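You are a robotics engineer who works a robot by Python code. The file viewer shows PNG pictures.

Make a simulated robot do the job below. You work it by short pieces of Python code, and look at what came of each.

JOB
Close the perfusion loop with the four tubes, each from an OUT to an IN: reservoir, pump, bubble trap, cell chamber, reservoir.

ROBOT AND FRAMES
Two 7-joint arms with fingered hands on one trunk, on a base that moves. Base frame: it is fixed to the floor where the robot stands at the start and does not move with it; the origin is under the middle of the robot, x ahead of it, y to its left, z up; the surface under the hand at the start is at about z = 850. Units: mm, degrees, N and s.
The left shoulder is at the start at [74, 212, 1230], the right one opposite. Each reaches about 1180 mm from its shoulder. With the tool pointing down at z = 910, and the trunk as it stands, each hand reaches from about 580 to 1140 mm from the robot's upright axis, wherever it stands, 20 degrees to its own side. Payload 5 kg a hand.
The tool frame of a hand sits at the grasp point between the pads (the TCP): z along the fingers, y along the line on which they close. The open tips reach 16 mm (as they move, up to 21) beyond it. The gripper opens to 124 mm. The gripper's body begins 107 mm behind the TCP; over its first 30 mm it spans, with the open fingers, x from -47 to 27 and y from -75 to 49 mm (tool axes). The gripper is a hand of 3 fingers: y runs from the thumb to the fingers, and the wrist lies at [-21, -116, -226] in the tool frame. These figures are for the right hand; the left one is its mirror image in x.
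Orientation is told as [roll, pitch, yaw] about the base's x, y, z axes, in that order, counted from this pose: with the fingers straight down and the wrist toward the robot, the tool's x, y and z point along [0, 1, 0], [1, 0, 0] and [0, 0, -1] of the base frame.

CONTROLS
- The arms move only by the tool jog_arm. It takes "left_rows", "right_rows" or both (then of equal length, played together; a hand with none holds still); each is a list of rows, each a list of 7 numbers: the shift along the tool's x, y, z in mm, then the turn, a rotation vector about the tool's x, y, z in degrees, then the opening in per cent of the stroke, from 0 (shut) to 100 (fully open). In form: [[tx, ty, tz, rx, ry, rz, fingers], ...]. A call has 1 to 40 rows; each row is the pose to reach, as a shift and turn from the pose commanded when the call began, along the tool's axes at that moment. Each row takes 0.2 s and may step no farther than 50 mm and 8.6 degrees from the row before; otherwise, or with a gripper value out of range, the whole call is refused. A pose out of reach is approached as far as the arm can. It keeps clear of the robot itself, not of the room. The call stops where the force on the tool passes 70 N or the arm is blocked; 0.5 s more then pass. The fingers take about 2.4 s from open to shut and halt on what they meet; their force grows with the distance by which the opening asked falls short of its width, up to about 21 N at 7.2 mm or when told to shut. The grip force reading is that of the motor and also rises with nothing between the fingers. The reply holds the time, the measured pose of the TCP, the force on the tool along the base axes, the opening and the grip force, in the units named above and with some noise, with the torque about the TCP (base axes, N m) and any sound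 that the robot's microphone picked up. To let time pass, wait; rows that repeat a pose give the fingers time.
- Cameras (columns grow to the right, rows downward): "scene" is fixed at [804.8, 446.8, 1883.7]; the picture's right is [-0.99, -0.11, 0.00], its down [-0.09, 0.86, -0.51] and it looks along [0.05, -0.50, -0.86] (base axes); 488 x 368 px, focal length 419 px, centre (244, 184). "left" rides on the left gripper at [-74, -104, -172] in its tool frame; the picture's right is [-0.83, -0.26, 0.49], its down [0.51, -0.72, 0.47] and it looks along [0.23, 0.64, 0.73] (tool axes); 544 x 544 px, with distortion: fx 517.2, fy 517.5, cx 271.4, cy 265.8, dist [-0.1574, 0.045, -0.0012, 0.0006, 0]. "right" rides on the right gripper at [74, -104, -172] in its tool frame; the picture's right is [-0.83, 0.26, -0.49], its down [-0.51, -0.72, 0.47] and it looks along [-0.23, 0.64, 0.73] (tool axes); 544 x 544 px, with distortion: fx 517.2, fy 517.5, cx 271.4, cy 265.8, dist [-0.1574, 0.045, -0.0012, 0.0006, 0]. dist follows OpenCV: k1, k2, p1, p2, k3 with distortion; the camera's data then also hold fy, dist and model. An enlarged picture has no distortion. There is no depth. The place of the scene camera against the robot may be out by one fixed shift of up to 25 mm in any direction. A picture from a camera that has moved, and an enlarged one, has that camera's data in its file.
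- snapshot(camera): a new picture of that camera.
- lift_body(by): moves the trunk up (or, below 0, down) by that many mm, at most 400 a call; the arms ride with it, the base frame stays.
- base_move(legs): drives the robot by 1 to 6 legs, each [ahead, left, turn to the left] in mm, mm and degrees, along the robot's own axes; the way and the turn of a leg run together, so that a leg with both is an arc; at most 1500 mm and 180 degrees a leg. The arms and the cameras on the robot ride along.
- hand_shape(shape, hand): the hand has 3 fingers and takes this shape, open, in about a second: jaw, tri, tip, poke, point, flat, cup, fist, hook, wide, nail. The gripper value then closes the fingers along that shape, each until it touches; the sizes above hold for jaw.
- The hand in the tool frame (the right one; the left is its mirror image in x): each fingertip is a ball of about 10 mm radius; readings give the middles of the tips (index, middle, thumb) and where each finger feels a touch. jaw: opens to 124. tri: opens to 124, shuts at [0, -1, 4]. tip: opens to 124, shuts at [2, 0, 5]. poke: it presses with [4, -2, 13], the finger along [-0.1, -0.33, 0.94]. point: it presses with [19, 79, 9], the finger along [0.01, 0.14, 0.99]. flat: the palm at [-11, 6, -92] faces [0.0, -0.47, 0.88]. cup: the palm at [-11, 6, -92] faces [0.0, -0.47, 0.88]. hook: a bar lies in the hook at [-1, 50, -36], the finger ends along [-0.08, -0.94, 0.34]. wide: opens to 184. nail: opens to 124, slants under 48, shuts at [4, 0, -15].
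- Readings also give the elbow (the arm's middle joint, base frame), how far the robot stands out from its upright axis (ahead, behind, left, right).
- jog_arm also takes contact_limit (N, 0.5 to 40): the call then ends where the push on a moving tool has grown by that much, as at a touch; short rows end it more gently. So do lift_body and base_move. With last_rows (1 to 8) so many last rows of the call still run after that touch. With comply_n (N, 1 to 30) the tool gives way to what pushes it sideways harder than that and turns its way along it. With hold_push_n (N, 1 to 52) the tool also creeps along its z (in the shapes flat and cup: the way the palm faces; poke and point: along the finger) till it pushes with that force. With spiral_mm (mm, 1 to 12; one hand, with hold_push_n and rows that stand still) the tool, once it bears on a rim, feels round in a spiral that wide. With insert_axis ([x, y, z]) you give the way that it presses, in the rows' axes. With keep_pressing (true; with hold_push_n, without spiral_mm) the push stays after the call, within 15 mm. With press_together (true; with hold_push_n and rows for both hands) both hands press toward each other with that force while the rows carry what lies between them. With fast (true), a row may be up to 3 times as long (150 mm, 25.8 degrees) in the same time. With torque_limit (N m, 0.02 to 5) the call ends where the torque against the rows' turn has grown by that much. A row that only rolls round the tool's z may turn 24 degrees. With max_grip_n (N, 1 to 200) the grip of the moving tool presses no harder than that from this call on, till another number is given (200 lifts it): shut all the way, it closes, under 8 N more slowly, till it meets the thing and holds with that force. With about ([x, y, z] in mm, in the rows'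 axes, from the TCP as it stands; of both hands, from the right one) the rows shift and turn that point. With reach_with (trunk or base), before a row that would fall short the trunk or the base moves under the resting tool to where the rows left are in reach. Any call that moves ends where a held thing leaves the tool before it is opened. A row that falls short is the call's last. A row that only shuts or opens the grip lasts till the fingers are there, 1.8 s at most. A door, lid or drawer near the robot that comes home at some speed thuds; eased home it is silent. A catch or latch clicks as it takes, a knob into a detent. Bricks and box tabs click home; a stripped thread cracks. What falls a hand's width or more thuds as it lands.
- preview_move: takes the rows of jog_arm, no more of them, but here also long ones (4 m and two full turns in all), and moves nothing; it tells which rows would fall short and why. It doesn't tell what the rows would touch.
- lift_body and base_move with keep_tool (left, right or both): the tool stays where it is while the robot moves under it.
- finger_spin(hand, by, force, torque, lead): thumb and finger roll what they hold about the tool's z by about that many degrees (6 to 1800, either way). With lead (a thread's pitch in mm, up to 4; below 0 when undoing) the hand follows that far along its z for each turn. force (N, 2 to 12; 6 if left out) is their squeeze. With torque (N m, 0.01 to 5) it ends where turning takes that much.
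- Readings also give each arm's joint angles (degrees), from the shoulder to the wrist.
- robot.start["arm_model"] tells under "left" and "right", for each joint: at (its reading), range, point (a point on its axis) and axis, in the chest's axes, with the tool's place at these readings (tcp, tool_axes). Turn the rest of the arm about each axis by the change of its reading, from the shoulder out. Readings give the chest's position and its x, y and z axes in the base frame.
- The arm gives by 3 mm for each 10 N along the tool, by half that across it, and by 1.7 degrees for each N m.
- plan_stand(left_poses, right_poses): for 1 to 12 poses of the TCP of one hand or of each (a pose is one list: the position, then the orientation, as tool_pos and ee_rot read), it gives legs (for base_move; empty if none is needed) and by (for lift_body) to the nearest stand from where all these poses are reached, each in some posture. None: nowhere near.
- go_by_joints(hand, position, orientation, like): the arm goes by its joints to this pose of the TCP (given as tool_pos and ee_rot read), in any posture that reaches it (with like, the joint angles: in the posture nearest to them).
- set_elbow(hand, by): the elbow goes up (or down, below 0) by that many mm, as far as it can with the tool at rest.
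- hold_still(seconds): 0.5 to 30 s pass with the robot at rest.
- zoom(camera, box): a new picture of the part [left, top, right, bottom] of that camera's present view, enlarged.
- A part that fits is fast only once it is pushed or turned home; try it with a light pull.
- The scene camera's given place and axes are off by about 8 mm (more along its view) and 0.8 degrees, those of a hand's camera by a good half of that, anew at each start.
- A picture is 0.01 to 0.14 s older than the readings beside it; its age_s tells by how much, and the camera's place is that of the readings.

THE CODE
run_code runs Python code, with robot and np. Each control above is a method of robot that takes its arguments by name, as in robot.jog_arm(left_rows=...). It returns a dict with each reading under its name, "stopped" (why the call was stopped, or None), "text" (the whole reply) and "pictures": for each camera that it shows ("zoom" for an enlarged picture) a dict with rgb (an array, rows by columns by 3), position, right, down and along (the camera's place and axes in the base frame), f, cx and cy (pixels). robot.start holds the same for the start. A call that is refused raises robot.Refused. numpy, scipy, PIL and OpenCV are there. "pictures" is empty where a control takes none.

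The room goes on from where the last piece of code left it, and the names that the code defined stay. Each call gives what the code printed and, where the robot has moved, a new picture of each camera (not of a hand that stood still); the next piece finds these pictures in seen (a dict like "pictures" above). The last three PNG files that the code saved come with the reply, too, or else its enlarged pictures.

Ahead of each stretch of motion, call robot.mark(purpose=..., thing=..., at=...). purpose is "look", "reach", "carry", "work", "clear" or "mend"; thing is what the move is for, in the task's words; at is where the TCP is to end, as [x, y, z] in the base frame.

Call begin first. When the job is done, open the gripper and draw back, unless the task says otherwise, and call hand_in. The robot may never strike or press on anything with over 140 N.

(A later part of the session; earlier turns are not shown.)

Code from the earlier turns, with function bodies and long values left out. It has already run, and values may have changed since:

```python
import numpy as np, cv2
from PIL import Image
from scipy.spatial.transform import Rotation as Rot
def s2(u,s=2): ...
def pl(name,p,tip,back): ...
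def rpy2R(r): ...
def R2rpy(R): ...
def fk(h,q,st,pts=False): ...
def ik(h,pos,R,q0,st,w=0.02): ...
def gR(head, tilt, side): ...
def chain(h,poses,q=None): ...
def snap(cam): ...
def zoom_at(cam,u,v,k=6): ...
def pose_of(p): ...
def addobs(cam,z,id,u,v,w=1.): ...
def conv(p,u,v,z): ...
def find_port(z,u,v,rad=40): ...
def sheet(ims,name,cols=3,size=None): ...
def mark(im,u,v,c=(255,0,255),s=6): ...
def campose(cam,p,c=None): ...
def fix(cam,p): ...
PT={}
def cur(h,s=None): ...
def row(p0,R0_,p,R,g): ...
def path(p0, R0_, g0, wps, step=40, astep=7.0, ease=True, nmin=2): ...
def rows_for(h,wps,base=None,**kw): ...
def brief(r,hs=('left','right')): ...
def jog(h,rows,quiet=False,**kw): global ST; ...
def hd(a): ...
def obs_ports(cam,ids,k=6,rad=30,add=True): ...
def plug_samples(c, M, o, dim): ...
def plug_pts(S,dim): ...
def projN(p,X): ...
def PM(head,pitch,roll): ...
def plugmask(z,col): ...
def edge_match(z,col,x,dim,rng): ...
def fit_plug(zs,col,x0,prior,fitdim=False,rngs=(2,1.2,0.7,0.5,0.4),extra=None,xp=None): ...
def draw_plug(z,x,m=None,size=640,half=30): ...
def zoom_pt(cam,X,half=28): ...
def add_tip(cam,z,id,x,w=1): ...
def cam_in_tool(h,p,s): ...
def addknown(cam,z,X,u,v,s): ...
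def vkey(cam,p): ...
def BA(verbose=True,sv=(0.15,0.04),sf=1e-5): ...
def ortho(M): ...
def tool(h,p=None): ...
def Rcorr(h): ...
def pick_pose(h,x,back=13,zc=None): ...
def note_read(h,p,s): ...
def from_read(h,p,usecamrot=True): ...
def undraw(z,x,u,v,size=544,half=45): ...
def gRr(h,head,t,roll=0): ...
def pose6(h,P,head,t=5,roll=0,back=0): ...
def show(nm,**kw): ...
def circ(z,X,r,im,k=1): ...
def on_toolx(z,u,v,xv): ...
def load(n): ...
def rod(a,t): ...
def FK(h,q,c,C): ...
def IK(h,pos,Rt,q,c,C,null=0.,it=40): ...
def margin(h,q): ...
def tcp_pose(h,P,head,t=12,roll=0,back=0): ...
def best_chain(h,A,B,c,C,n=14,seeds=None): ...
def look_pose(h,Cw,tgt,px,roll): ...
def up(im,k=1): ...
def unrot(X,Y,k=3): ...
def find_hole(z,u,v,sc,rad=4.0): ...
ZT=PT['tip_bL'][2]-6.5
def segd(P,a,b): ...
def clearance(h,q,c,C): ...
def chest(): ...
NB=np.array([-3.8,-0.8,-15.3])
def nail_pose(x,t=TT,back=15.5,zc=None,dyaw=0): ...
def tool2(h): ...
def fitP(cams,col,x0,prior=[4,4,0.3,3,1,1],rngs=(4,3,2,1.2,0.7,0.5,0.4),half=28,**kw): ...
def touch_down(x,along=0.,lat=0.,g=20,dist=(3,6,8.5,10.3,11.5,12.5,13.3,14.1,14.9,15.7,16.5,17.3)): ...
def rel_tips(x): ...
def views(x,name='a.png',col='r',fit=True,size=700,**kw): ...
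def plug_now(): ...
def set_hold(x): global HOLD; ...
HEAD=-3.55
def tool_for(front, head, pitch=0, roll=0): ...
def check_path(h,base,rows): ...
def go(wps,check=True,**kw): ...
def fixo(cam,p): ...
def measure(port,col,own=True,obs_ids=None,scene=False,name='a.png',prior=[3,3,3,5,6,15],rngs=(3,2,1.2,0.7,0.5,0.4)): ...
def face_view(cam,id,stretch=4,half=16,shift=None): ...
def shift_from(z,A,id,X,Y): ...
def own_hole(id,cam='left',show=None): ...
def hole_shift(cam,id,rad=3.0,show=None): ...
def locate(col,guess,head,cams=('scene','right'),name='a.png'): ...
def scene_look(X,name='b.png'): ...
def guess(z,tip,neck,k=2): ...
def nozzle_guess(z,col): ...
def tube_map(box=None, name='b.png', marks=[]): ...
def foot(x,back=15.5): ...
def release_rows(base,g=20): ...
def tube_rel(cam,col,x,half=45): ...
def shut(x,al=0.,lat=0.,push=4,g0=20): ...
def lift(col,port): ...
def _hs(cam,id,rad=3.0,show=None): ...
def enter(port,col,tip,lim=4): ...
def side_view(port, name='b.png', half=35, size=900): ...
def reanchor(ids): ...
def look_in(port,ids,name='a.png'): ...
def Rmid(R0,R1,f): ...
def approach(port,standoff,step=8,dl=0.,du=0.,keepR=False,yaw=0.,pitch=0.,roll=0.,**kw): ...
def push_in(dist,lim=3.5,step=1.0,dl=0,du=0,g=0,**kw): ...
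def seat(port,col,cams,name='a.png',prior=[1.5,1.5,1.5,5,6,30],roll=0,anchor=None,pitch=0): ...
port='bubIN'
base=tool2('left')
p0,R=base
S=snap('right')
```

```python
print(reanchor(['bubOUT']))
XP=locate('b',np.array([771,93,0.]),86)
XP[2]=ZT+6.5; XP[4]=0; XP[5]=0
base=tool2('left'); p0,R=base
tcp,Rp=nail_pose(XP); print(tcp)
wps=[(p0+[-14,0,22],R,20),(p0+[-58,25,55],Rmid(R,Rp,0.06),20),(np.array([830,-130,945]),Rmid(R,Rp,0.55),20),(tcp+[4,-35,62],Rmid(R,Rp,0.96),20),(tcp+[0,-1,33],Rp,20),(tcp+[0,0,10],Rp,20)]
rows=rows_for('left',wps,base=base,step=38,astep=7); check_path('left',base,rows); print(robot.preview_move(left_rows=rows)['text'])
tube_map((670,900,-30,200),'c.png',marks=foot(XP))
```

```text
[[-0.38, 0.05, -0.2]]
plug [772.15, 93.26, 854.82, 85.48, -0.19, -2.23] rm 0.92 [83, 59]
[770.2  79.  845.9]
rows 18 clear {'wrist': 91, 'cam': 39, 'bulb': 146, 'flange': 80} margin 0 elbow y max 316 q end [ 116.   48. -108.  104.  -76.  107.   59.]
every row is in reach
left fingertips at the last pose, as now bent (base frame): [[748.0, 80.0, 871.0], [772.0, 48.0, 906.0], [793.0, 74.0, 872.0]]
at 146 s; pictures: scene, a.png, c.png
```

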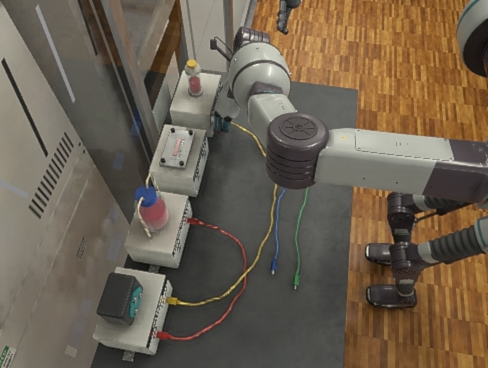

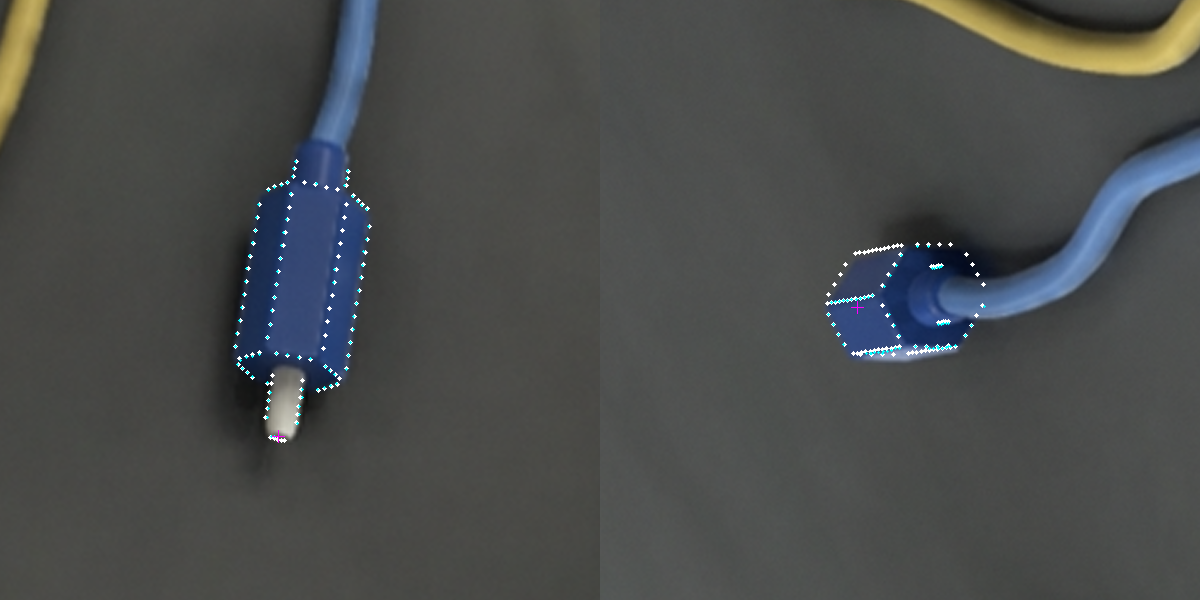

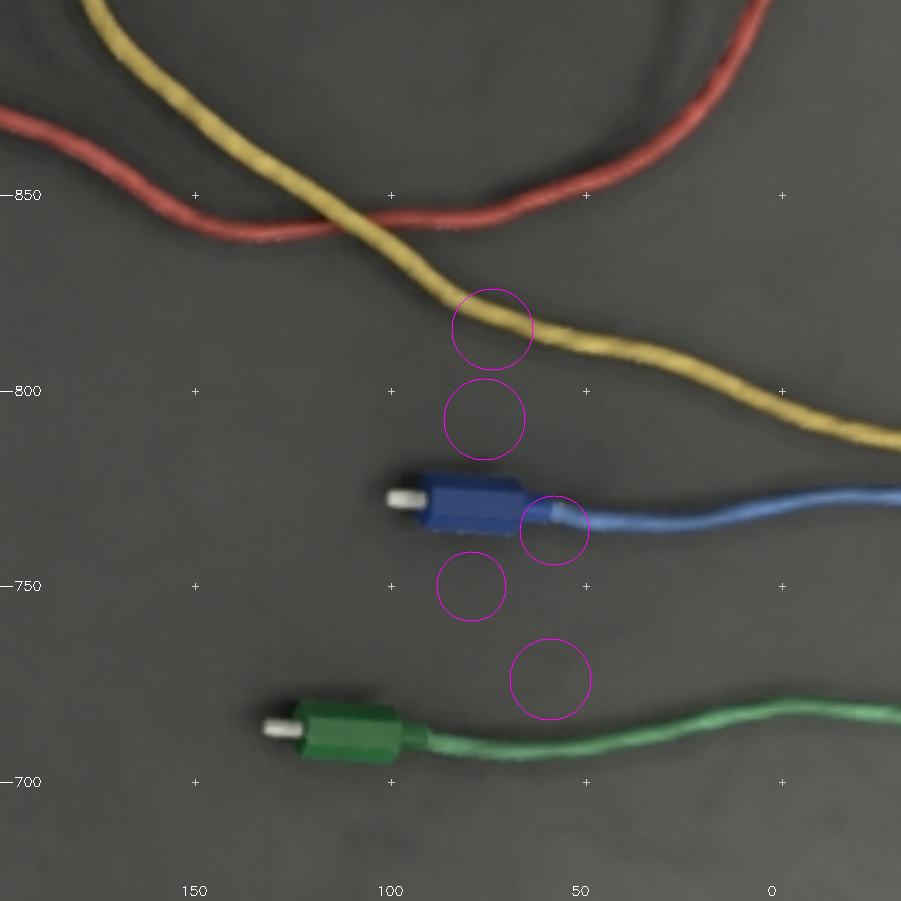

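```python
def nail_pose2(x,roll=0,**kw):
    tcp,R=nail_pose(x,**kw); pin=tcp+R@NB; Q=Rot.from_rotvec(hd(x[3])*np.radians(roll)).as_matrix()
    return pin-Q@R@NB,Q@R
XP[0]-=0.7
tcp,Rp=nail_pose2(XP,-3); print(tcp)
wps=[(p0+[-14,0,22],R,20),(p0+[-58,25,55],Rmid(R,Rp,0.06),20),(np.array([830,-130,945]),Rmid(R,Rp,0.55),20),(tcp+[4,-35,62],Rmid(R,Rp,0.96),20),(tcp+[0,-1,33],Rp,20),(tcp+[0,0,11],Rp,20)]
robot.mark(purpose='reach',thing='blue tube plug for cell chamber IN',at=tcp.tolist())
r=go(wps,step=38,astep=7)
x=views(XP,col='b'); print(x, rel_tips(x))
```

```text
[770.3  78.9 845.9]
rows 18 clear {'wrist': 91, 'cam': 39, 'bulb': 146, 'flange': 80} margin 0 elbow y max 323 q end [ 115.   49. -106.  106.  -78.  106.   60.]
t 150.5 stopped: None
left [767.7, 76.8, 856.2] [-17.8, 3.0, 175.4] F [0.2, 0.8, 0.0] T [-0.01, -0.06, 0.02] gap 23.0 gf 0.1
   tips [[-5.7, 21.7, -13.5], [13.0, -3.5, -56.9], [-3.1, -23.1, -16.4]] q [130.5, 43.8, -127.7, 106.3, -70.1, 93.2, 56.8] elbow [640.8, 291.9, 1290.8]
  > left joints allow a turn about the tool's z of: [230.0, -120.0]
  > stops so far: 1
plug [769.19, 93.94, 855.31, 86.47, -0.11, -2.61] sd [0.17, 0.04, 0.32, 0.26, 0.41, 0.65] rm 0.58 [73]
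[769.2  93.9 855.3  86.5  -0.1  -2.6] [array([-14.1,  21.5,  15.1]), array([-45.7,  -1.4,  51.8]), array([-18.1, -23. ,  19.3])]
at 151 s; pictures: scene, left, a.png
```

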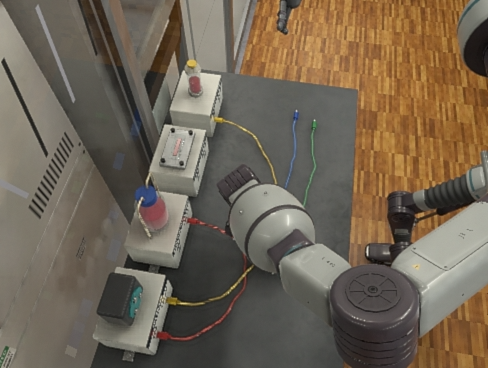

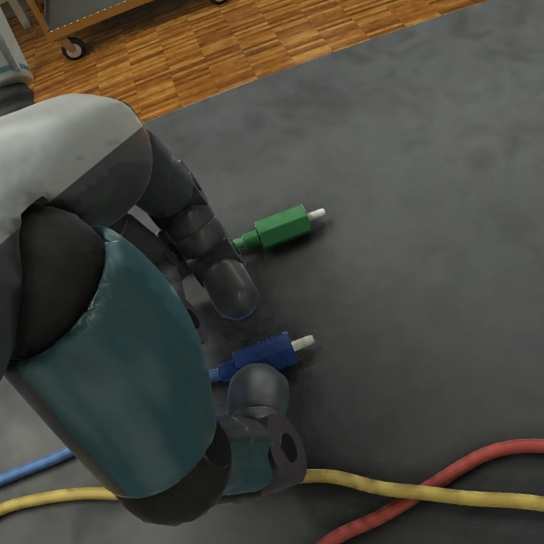

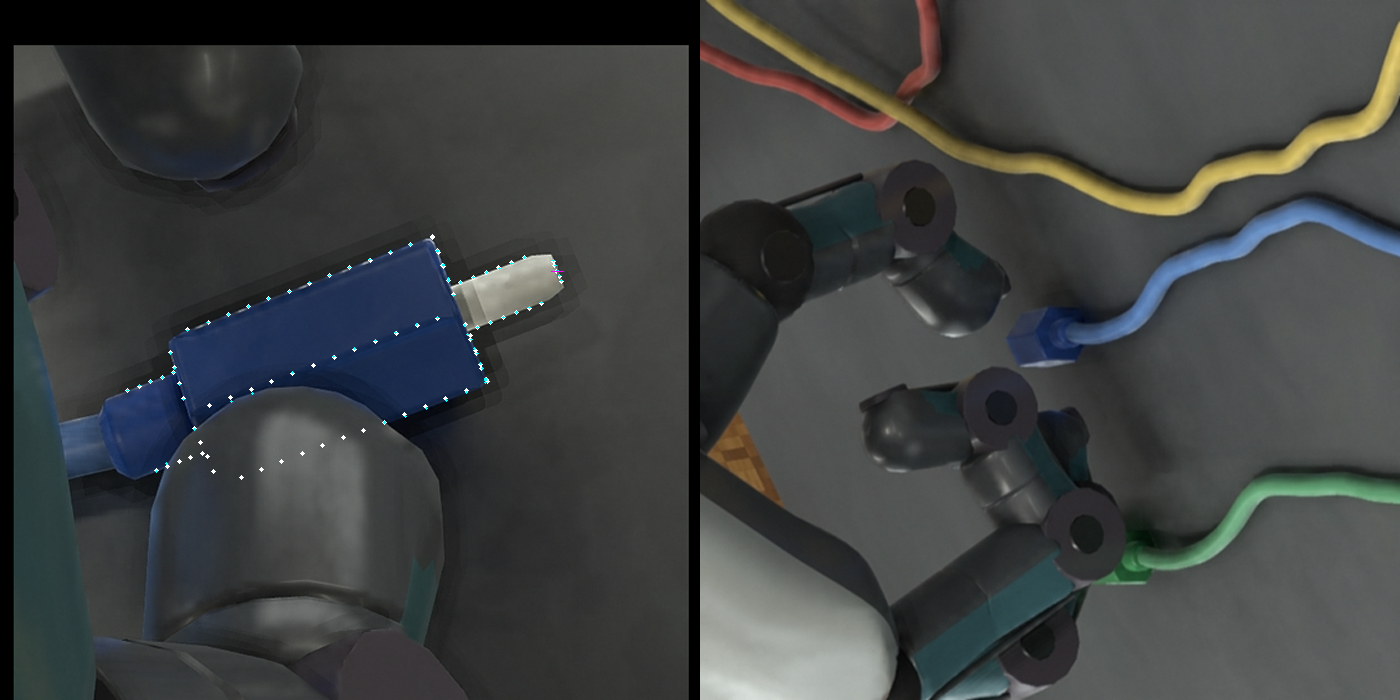

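```python
r=touch_down(x,-0.4,0.7,dist=(3,6,8,9.3,10.3,11.1,11.9,12.7,13.5,14.3,15.1))
x=views(x,col='b'); print(x, rel_tips(x))
```

```text
t 152.9 stopped: stopped in row 10 (left hand): the force on the tool changed by as much as was asked; the commanded pose now lies on the row's line, as far along as the tool got
left [770.3, 77.3, 845.8] [-17.8, 3.0, 175.4] F [0.5, -0.5, 0.6] T [0.01, -0.02, 0.01] gap 24.2 gf 0.1
   tips [[-4.7, 21.9, -14.7], [13.0, -3.5, -56.9], [-3.1, -23.1, -16.4]] q [129.5, 43.5, -127.7, 105.8, -70.7, 92.6, 56.8] elbow [644.7, 287.7, 1284.8]
  > left_touch: [[1.9, 23.4, -7.6], -, -]
  > left joints allow a turn about the tool's z of: [230.0, -120.0]
  > stops so far: 1
  > stopped in row 10 (left hand): the force on the tool changed by as much as was asked; the commanded pose now lies on the row's line, as far along as the tool got
plug [769.55, 94.66, 855.41, 86.33, 0.13, -3.11] sd [0.15, 0.04, 0.27, 0.25, 0.4, 0.5] rm 0.53 [87]
[769.6  94.7 855.4  86.3   0.1  -3.1] [array([-16.5,  21.6,   5.5]), array([-46.7,  -1.6,  41.5]), array([-19.2, -23.2,   8.9])]
at 153 s; pictures: scene, left, a.png
```

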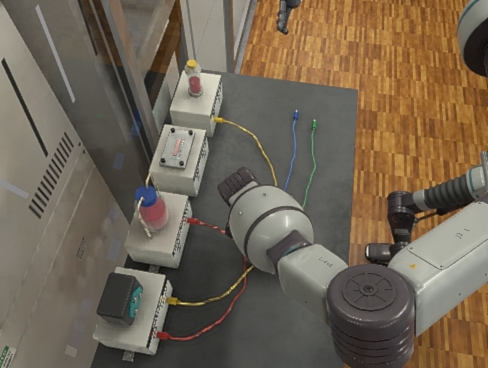

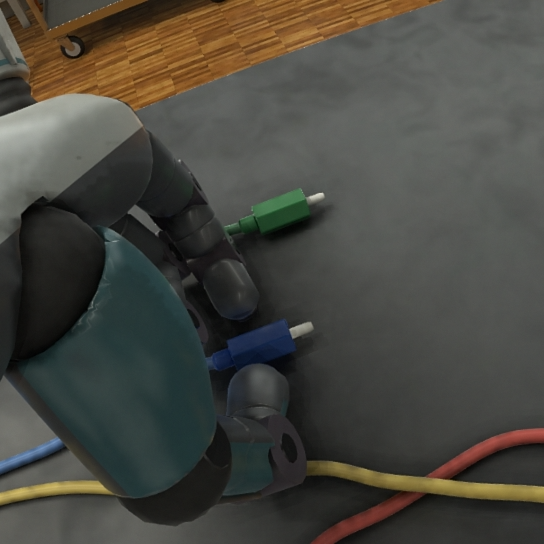

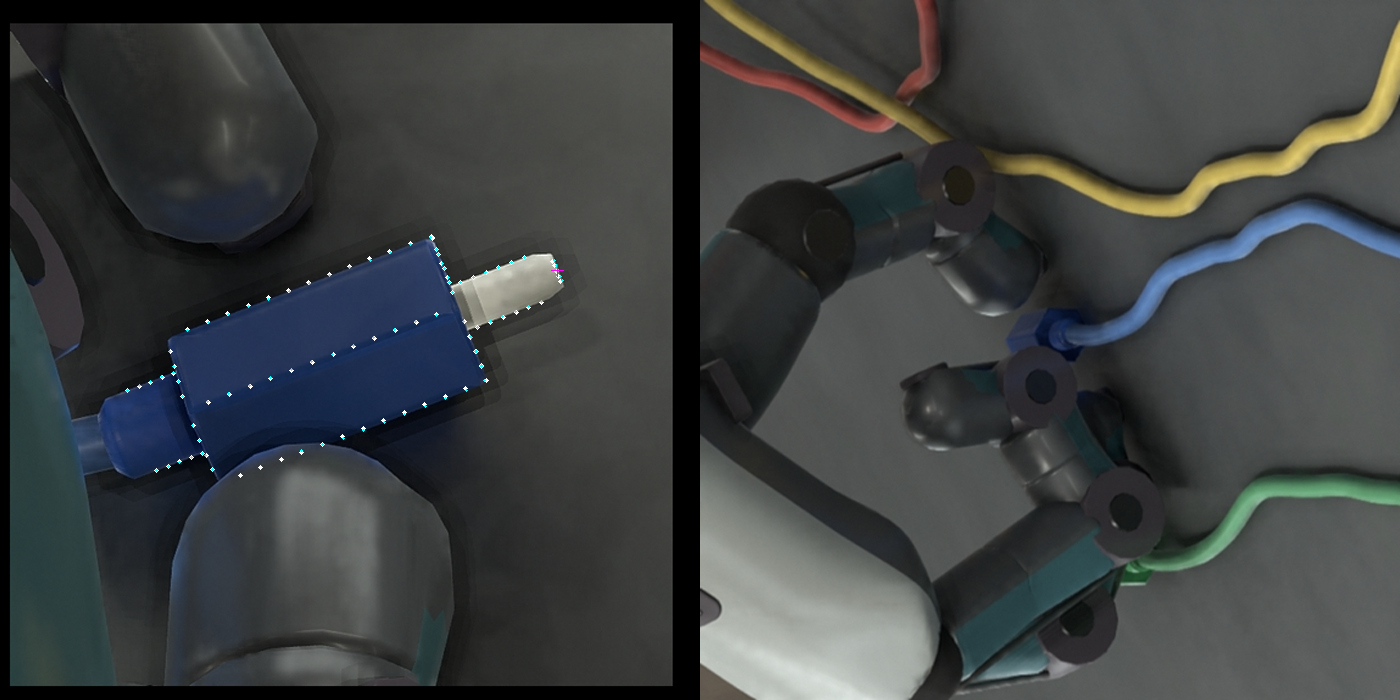

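```python
r=shut(x,1.2,0.6,push=4,g0=20)
x=views(x,col='b',prior=[3,3,2,6,8,20]); set_hold(x); print(x, rel_tips(x))
```

```text
t 155.4 stopped: None
left [768.6, 78.9, 843.4] [-17.8, 3.0, 175.4] F [-0.3, 1.6, 4.1] T [-0.02, 0.07, -0.01] gap 9.5 gf 5.0
   tips [[-6.2, 12.9, -15.3], [13.8, -4.4, -67.0], [-2.5, -16.5, -16.6]] q [129.4, 43.6, -127.7, 105.9, -70.9, 92.6, 56.8] elbow [644.0, 289.5, 1281.7]
  > left_mean force: [-0.66, 0.01, 3.39]
  > left_touch: [[-1.3, 10.4, -10.3], -, [-1.5, -8.7, -12.9]]
  > right_mean force: [-0.05, 0.02, -0.18]
  > left joints allow a turn about the tool's z of: [230.0, -120.0]
  > stops so far: 1
plug [769.88, 93.59, 855.6, 84.61, -1.01, -1.45] sd [0.28, 0.04, 0.5, 0.31, 0.52, 0.63] rm 0.59 [72]
in tool: front [-17.55, -0.93, -5.5] t_eff 19.1 yaw -1.0
[769.9  93.6 855.6  84.6  -1.   -1.4] [array([-14.2,  13.9,   4.9]), array([-49.7,  -1.8,  48. ]), array([-17.6, -15.6,   6.4])]
at 155 s; pictures: scene, left, a.png
```

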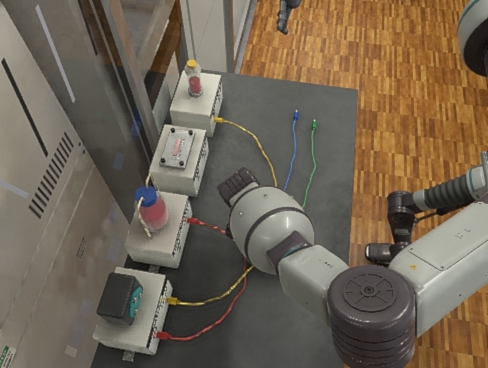

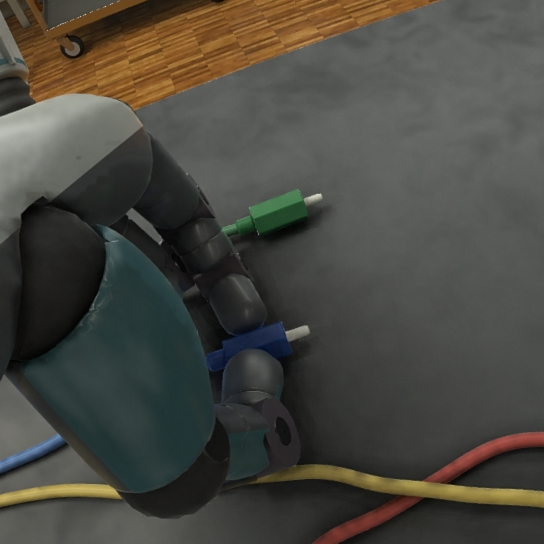

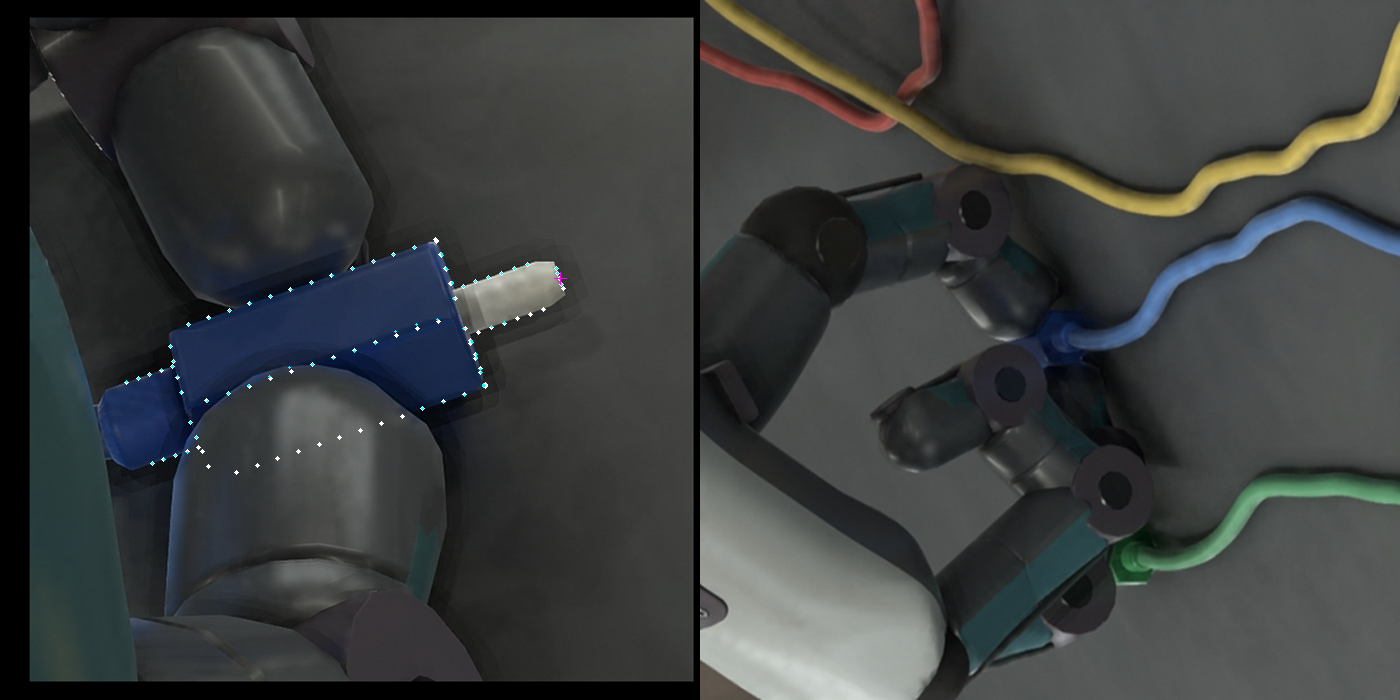

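```python
port='cellIN'; col='b'
x=lift(col,port); print(x)
wps=[tool_for([815,72,905],68)+(0,),tool_for([880,10,918],45)+(0,),tool_for([925,-70,912],20,-1,-2)+(0,),tool_for([945,-122,896],2,-2,-3)+(0,),tool_for(PT[port]-(9+22)*hd(HEAD)+[0,0,-1.5],HEAD,-2.5,-3)+(0,)]
base=tool2('left'); rows=rows_for('left',wps,base=base,step=25,astep=6.5); check_path('left',base,rows); print(robot.preview_move(left_rows=rows)['text'])
```

```text
t 156.7 stopped: None
left [770.5, 78.6, 872.1] [-17.8, 3.0, 175.4] F [0.4, 0.2, -0.7] T [0.02, 0.02, 0.0] gap 7.0 gf 3.1
   tips [[-6.1, 12.2, -14.1], [11.4, -4.2, -65.2], [-3.0, -15.8, -17.5]] q [131.4, 44.5, -126.7, 106.9, -69.7, 94.7, 57.0] elbow [636.1, 296.6, 1298.0]
  > left_touch: [[-3.2, 5.9, -8.9], -, [-3.6, -8.6, -10.3]]
  > left joints allow a turn about the tool's z of: [230.0, -120.0]
  > stops so far: 1
plug [771.72, 93.67, 879.8, 85.59, 0.2, -5.15] sd [0.38, 0.07, 0.71, 0.7, 1.19, 0.68] rm 0.68 [56]
in tool: front [-17.13, -0.58, -3.21] t_eff 17.7 yaw 0.1
[array([-13.8,  13.1,   6.3]), array([-46.1,  -0.9,  50.5]), array([-17.8, -14.7,  10.1])]
[771.7  93.7 879.8  85.6   0.2  -5.1]
rows 16 clear {'wrist': 111, 'cam': 88, 'bulb': 163, 'flange': 144} margin 13 elbow y max 290 q end [ 132.   21. -125.  101. -104.   89.   -7.]
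every row is in reach
left fingertips at the last pose, as now bent (base frame): [[953.0, -119.0, 893.0], [922.0, -131.0, 938.0], [948.0, -147.0, 897.0]]
at 157 s; pictures: scene, left, a.png
```

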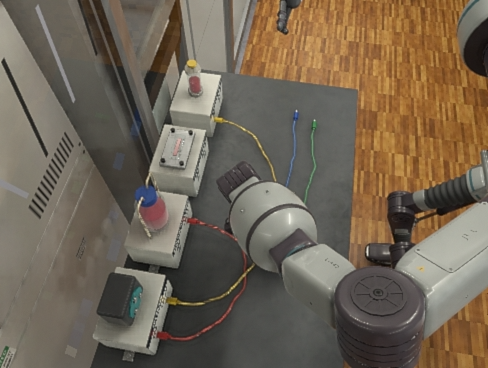

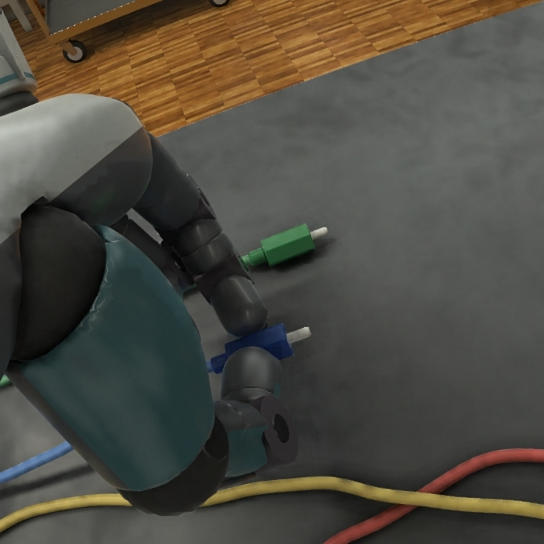

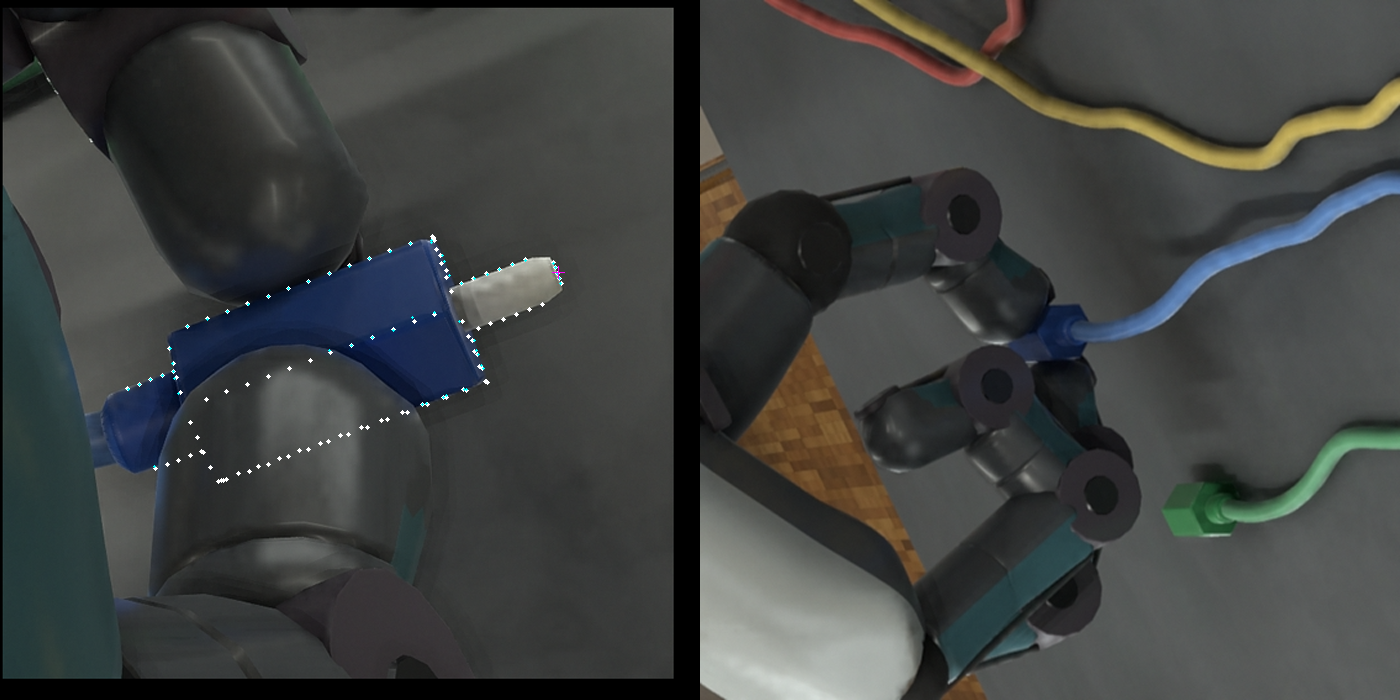

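```python
wps=[tool_for([815,72,905],68,0,-3)+(0,),tool_for([880,10,918],45,0,-3)+(0,),tool_for([925,-70,912],20,-1,-3)+(0,),tool_for([945,-122,896],2,-1,-3)+(0,),tool_for(PT[port]-(9+22)*hd(HEAD)+[0,0,-1.0],HEAD,-1,-3)+(0,)]
r=go(wps,step=25,astep=6.5,max_grip_n=10)
x,tip=measure(port,col,obs_ids=['cellOUT','bubOUT'])
```

```text
rows 16 clear {'wrist': 112, 'cam': 93, 'bulb': 171, 'flange': 150} margin 15 elbow y max 291 q end [ 132.   21. -126.  102. -105.   88.   -6.]
t 160.4 stopped: None
left [950.4, -133.0, 877.5] [-16.6, 2.7, 86.5] F [-0.1, -0.3, 0.6] T [-0.02, 0.02, -0.01] gap 5.5 gf 4.9
   tips [[-6.1, 12.2, -14.1], [12.1, -1.6, -71.1], [-3.5, -14.9, -16.2]] q [131.7, 20.7, -125.5, 101.9, -105.1, 88.4, -5.4] elbow [728.0, 121.2, 1323.6]
  > left_touch: [[-1.9, 5.2, -7.9], -, [-3.3, -7.3, -10.7]]
  > left joints allow a turn about the tool's z of: [90.0, -190.0]
  > stops so far: 1
obs shifts [([-0.12, -0.06, -0.26], np.float64(3.7)), ([-0.29, -0.02, -0.26], np.float64(5.3))]
own shift [1.58, -0.04, 0.25] 0.0
tip (ahead,left,up) from hole [-22.48, -0.59, -1.88] yaw 1.7 pitch 2.9 roll -5.1 sd [0.05, 0.07, 0.07, 0.29, 0.35, 0.59] rm 0.59 [54, 25]
in tool: front [-17.46, 0.41, -3.09] t_eff 13.6 yaw 1.4
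at 160 s; pictures: scene, left, a.png
```

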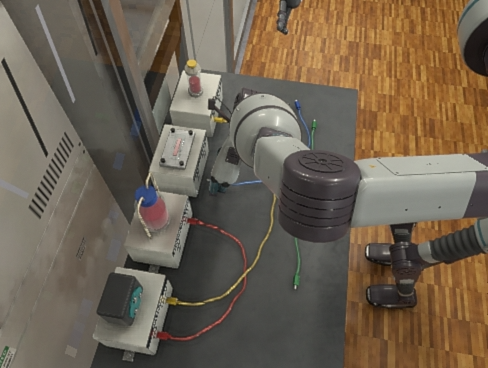

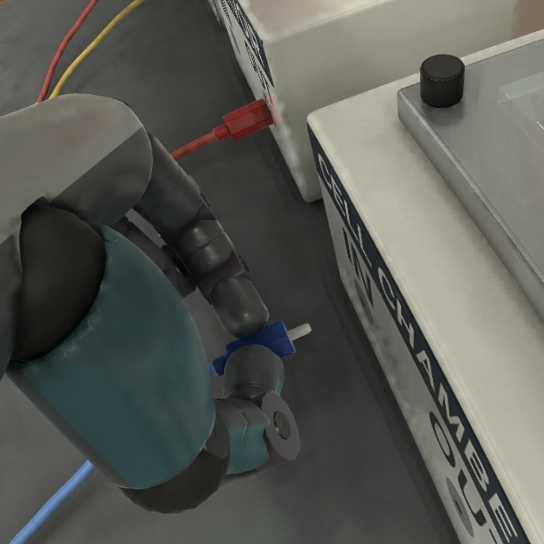

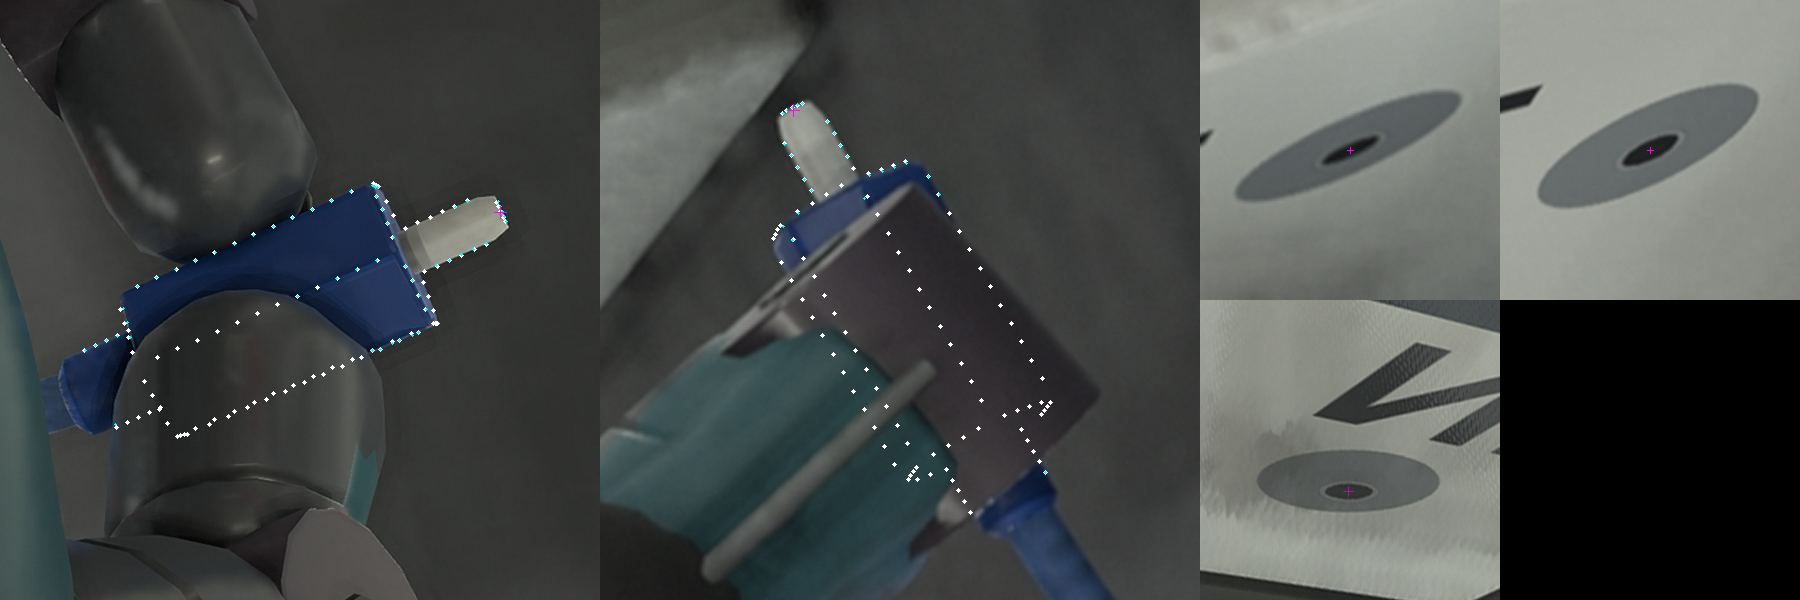

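```python
r=approach(port,12,yaw=0,pitch=1.5,roll=-3)
x,tip=measure(port,col,obs_ids=['cellOUT','cellIN']); side_view(port,'b.png');
```

```text
t 161.5 stopped: None
left [961.4, -131.2, 881.1] [-15.5, 3.1, 84.7] F [-0.6, 0.8, -1.1] T [0.04, -0.03, 0.01] gap 5.7 gf 4.3
   tips [[-6.1, 12.2, -14.1], [11.6, -3.8, -68.9], [-2.5, -16.0, -15.6]] q [131.8, 21.0, -125.3, 100.5, -105.1, 87.5, -9.2] elbow [727.8, 125.1, 1325.1]
  > left_touch: [[-1.7, 4.3, -7.6], -, [-3.3, -8.2, -11.5]]
  > left joints allow a turn about the tool's z of: [150.0, -200.0]
  > stops so far: 1
obs shifts [([-0.17, 0.01, -0.12], np.float64(3.6)), ([-0.15, -0.04, -0.24], np.float64(3.2))]
own shift [0.18, -1.07, -0.53] 0.0
tip (ahead,left,up) from hole [-10.94, 0.75, 0.82] yaw -0.7 pitch 2.6 roll -4.3 sd [0.05, 0.06, 0.06, 0.28, 0.35, 0.54] rm 0.53 [57, 27]
in tool: front [-17.86, -0.6, -3.99] t_eff 12.9 yaw 0.8
at 162 s; pictures: scene, left, a.png, b.png
```

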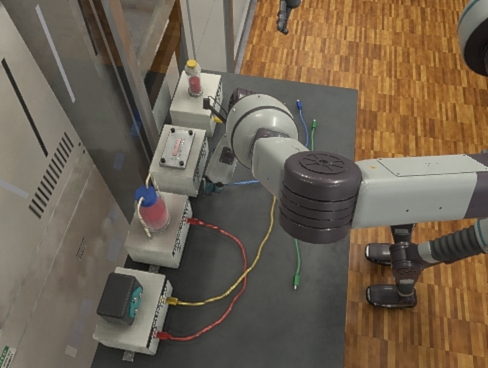

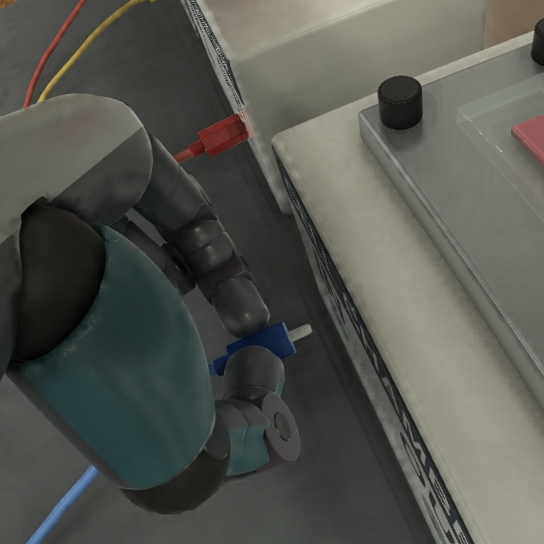

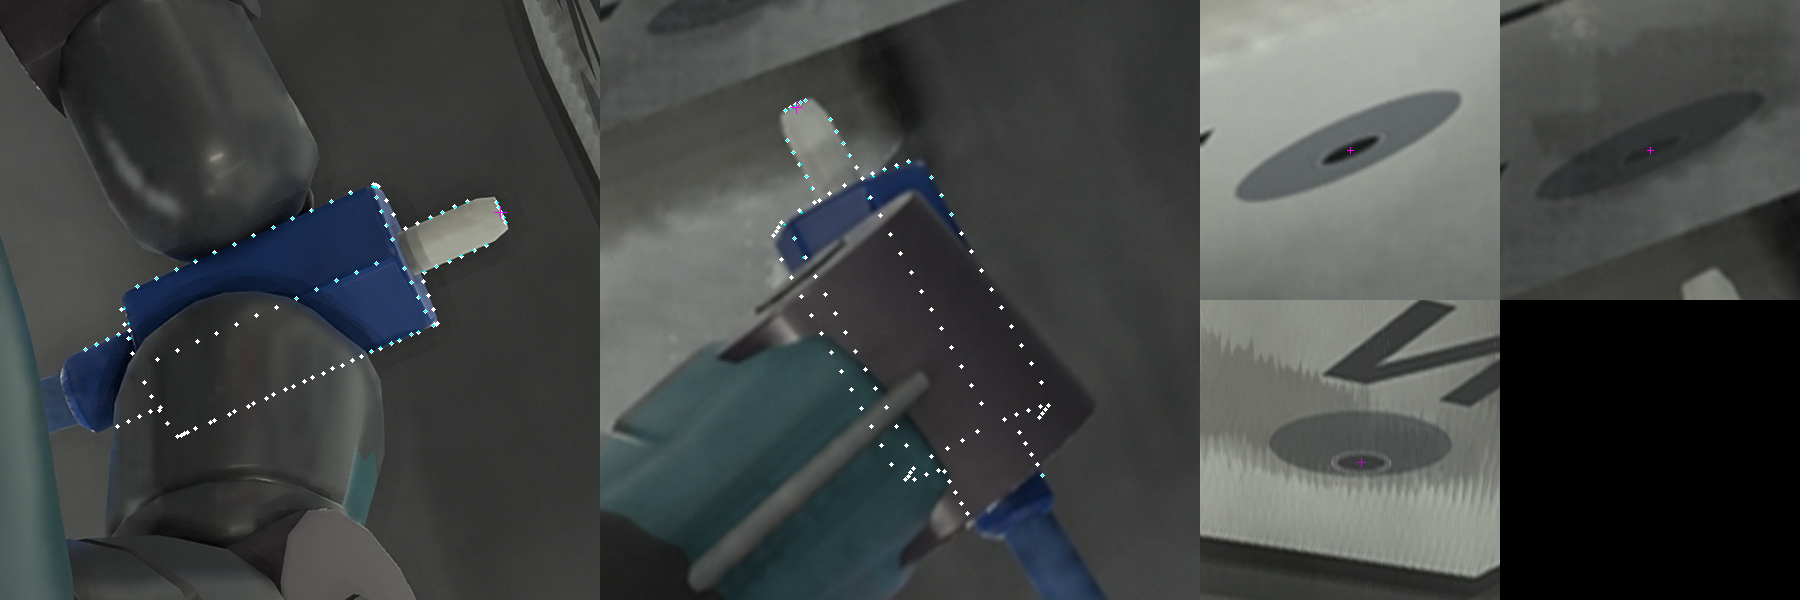

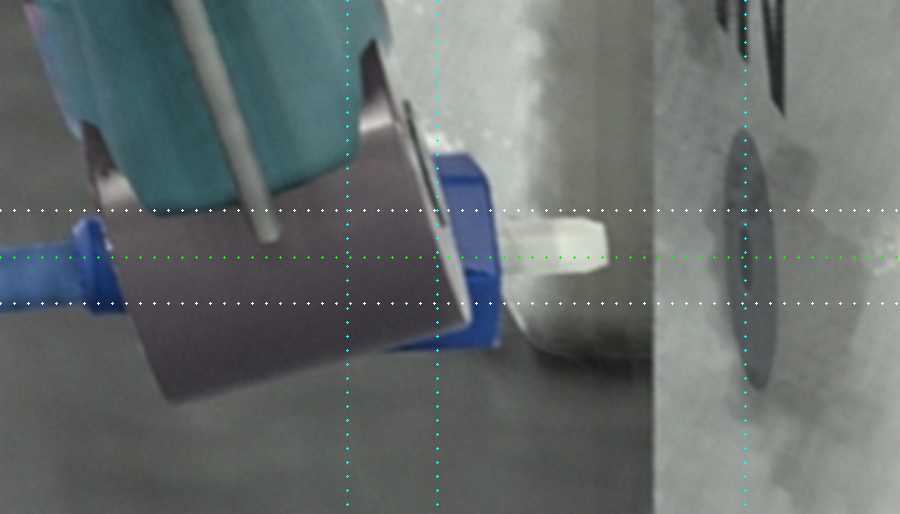

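```python
r=enter(port,col,tip)
look_in(port,['cellOUT'])
```

```text
t 164.5 stopped: stopped in row 11 (left hand): the force on the tool changed by as much as was asked; the commanded pose now lies on the row's line, as far along as the tool got
left [976.3, -133.2, 881.2] [-15.6, 3.1, 84.6] F [-0.7, -1.4, 0.1] T [0.02, -0.01, -0.07] gap 5.4 gf 10.3
   tips [[-6.0, 10.5, -13.9], [12.2, -2.9, -69.5], [-2.9, -15.6, -16.4]] q [131.8, 20.2, -125.7, 98.1, -104.7, 86.6, -10.7] elbow [731.0, 117.1, 1326.3]
  > left_touch: [[-3.1, 3.8, -6.5], -, [-4.1, -7.4, -9.2]]
  > left joints allow a turn about the tool's z of: [150.0, -200.0]
  > stops so far: 1
  > stopped in row 11 (left hand): the force on the tool changed by as much as was asked; the commanded pose now lies on the row's line, as far along as the tool got
moved [15.  -1.1  0.1] by cam [14.2 -1.6 -0. ] standoff was 10.9
anchor [[-0.24, -0.01, -0.22]]
at 164 s; pictures: scene, left, a.png
```

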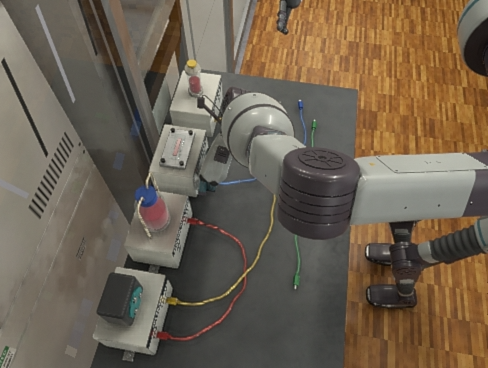

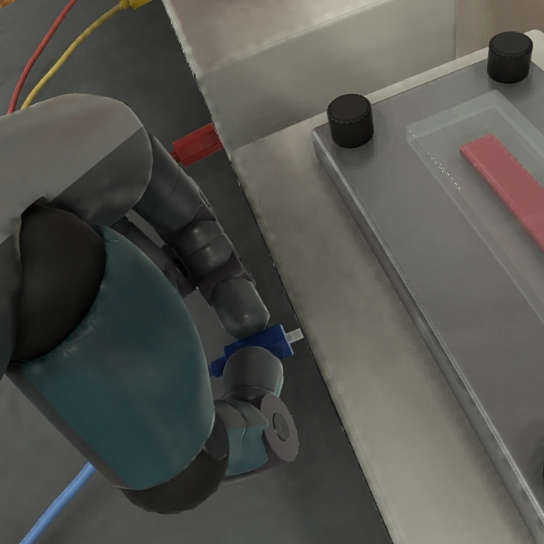

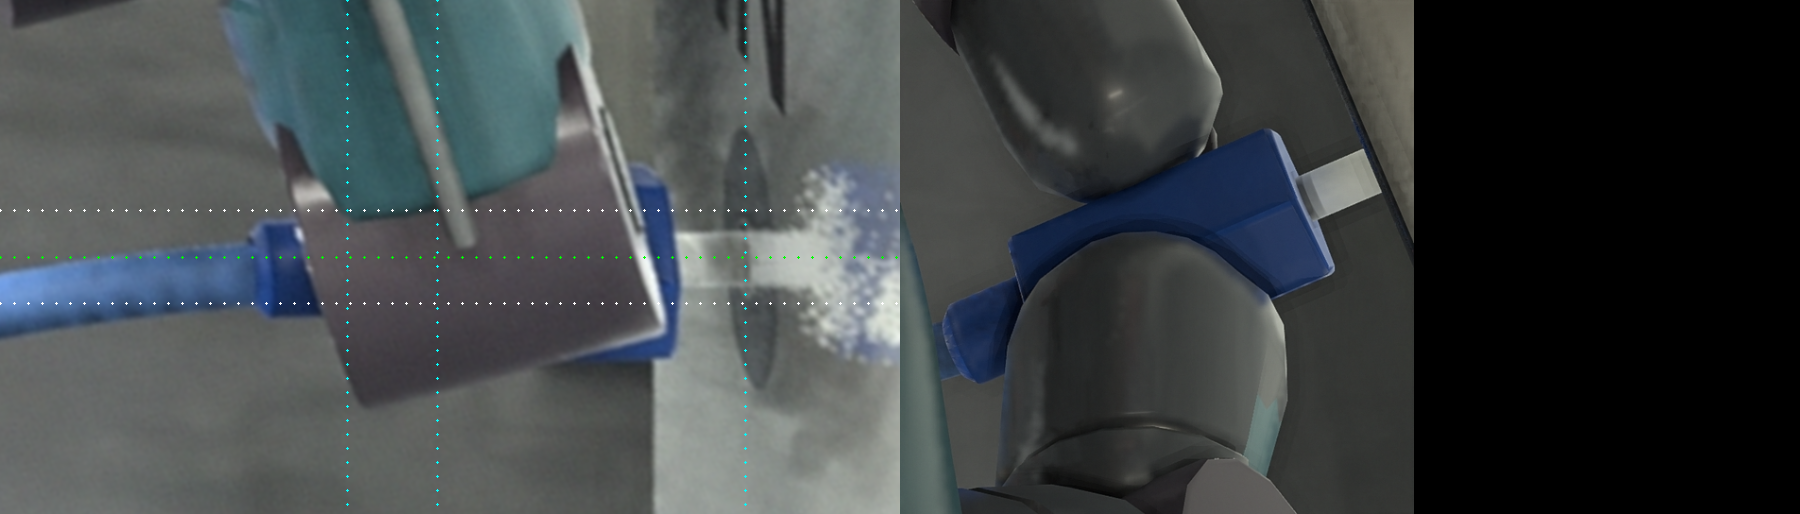

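```python
r=push_in(13.5,lim=15,step=1.3,du=1.4,max_grip_n=21)
look_in(port,['cellOUT'])
```

```text
t 166.9 stopped: None
left [984.6, -133.5, 880.8] [-15.5, 3.1, 84.6] F [-15.9, -0.2, -2.4] T [-0.01, -0.06, -0.02] gap 3.6 gf 21.7
   tips [[-6.0, 10.5, -13.9], [12.2, -2.1, -70.8], [-2.4, -14.7, -16.4]] q [131.4, 19.8, -125.5, 96.3, -104.5, 86.4, -12.0] elbow [732.4, 114.6, 1321.9]
  > left_touch: [[-3.8, 4.1, -6.9], -, [-3.3, -7.6, -8.8]]
  > left joints allow a turn about the tool's z of: [150.0, -200.0]
  > heard: snap
  > stops so far: 1
moved [ 8.3  0.2 -0.4] by cam [ 8.5 -0.1  0.6]
anchor [[0.77, -0.31, -0.17]]
at 167 s; pictures: scene, left, a.png
```

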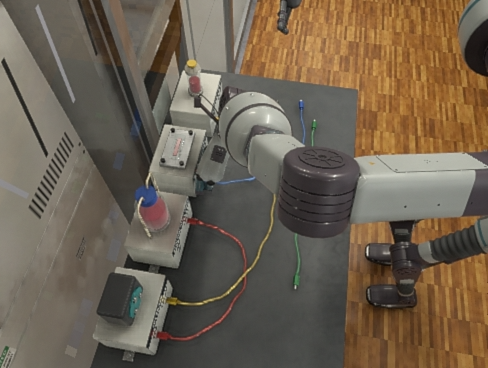

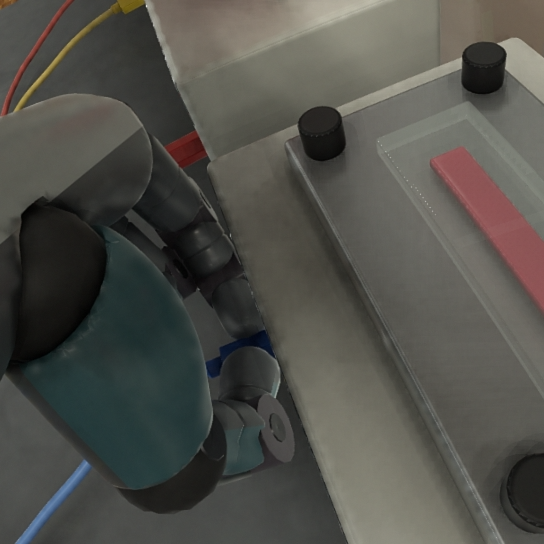

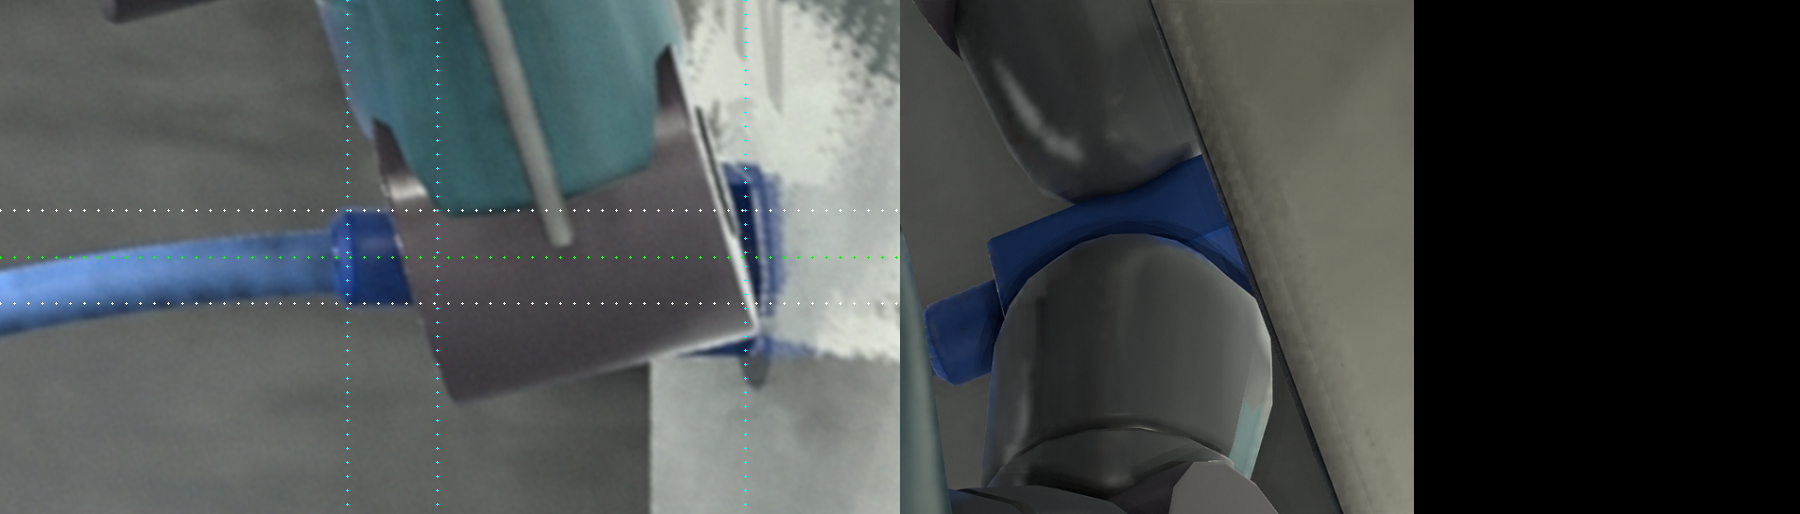

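```python
r=push_in(-9,lim=None,step=1.8)
look_in(port,['cellOUT'])
```

```text
t 168.1 stopped: None
left [983.0, -133.8, 881.4] [-15.5, 3.1, 84.6] F [2.7, -1.7, -2.2] T [0.0, 0.07, 0.01] gap 3.6 gf 20.5
   tips [[-6.0, 10.5, -13.9], [12.2, -2.1, -70.8], [-3.3, -15.2, -15.3]] q [131.5, 20.0, -125.4, 97.0, -104.7, 86.6, -11.5] elbow [730.4, 115.8, 1323.8]
  > left_touch: [[-5.8, 4.2, -6.8], -, [-3.2, -8.3, -9.0]]
  > left joints allow a turn about the tool's z of: [150.0, -200.0]
  > stops so far: 1
moved [-1.6 -0.4  0.6] by cam [-1.2  0.1  0.7]
anchor [[2.59, -0.24, 1.43]]
at 168 s; pictures: scene, a.png
```

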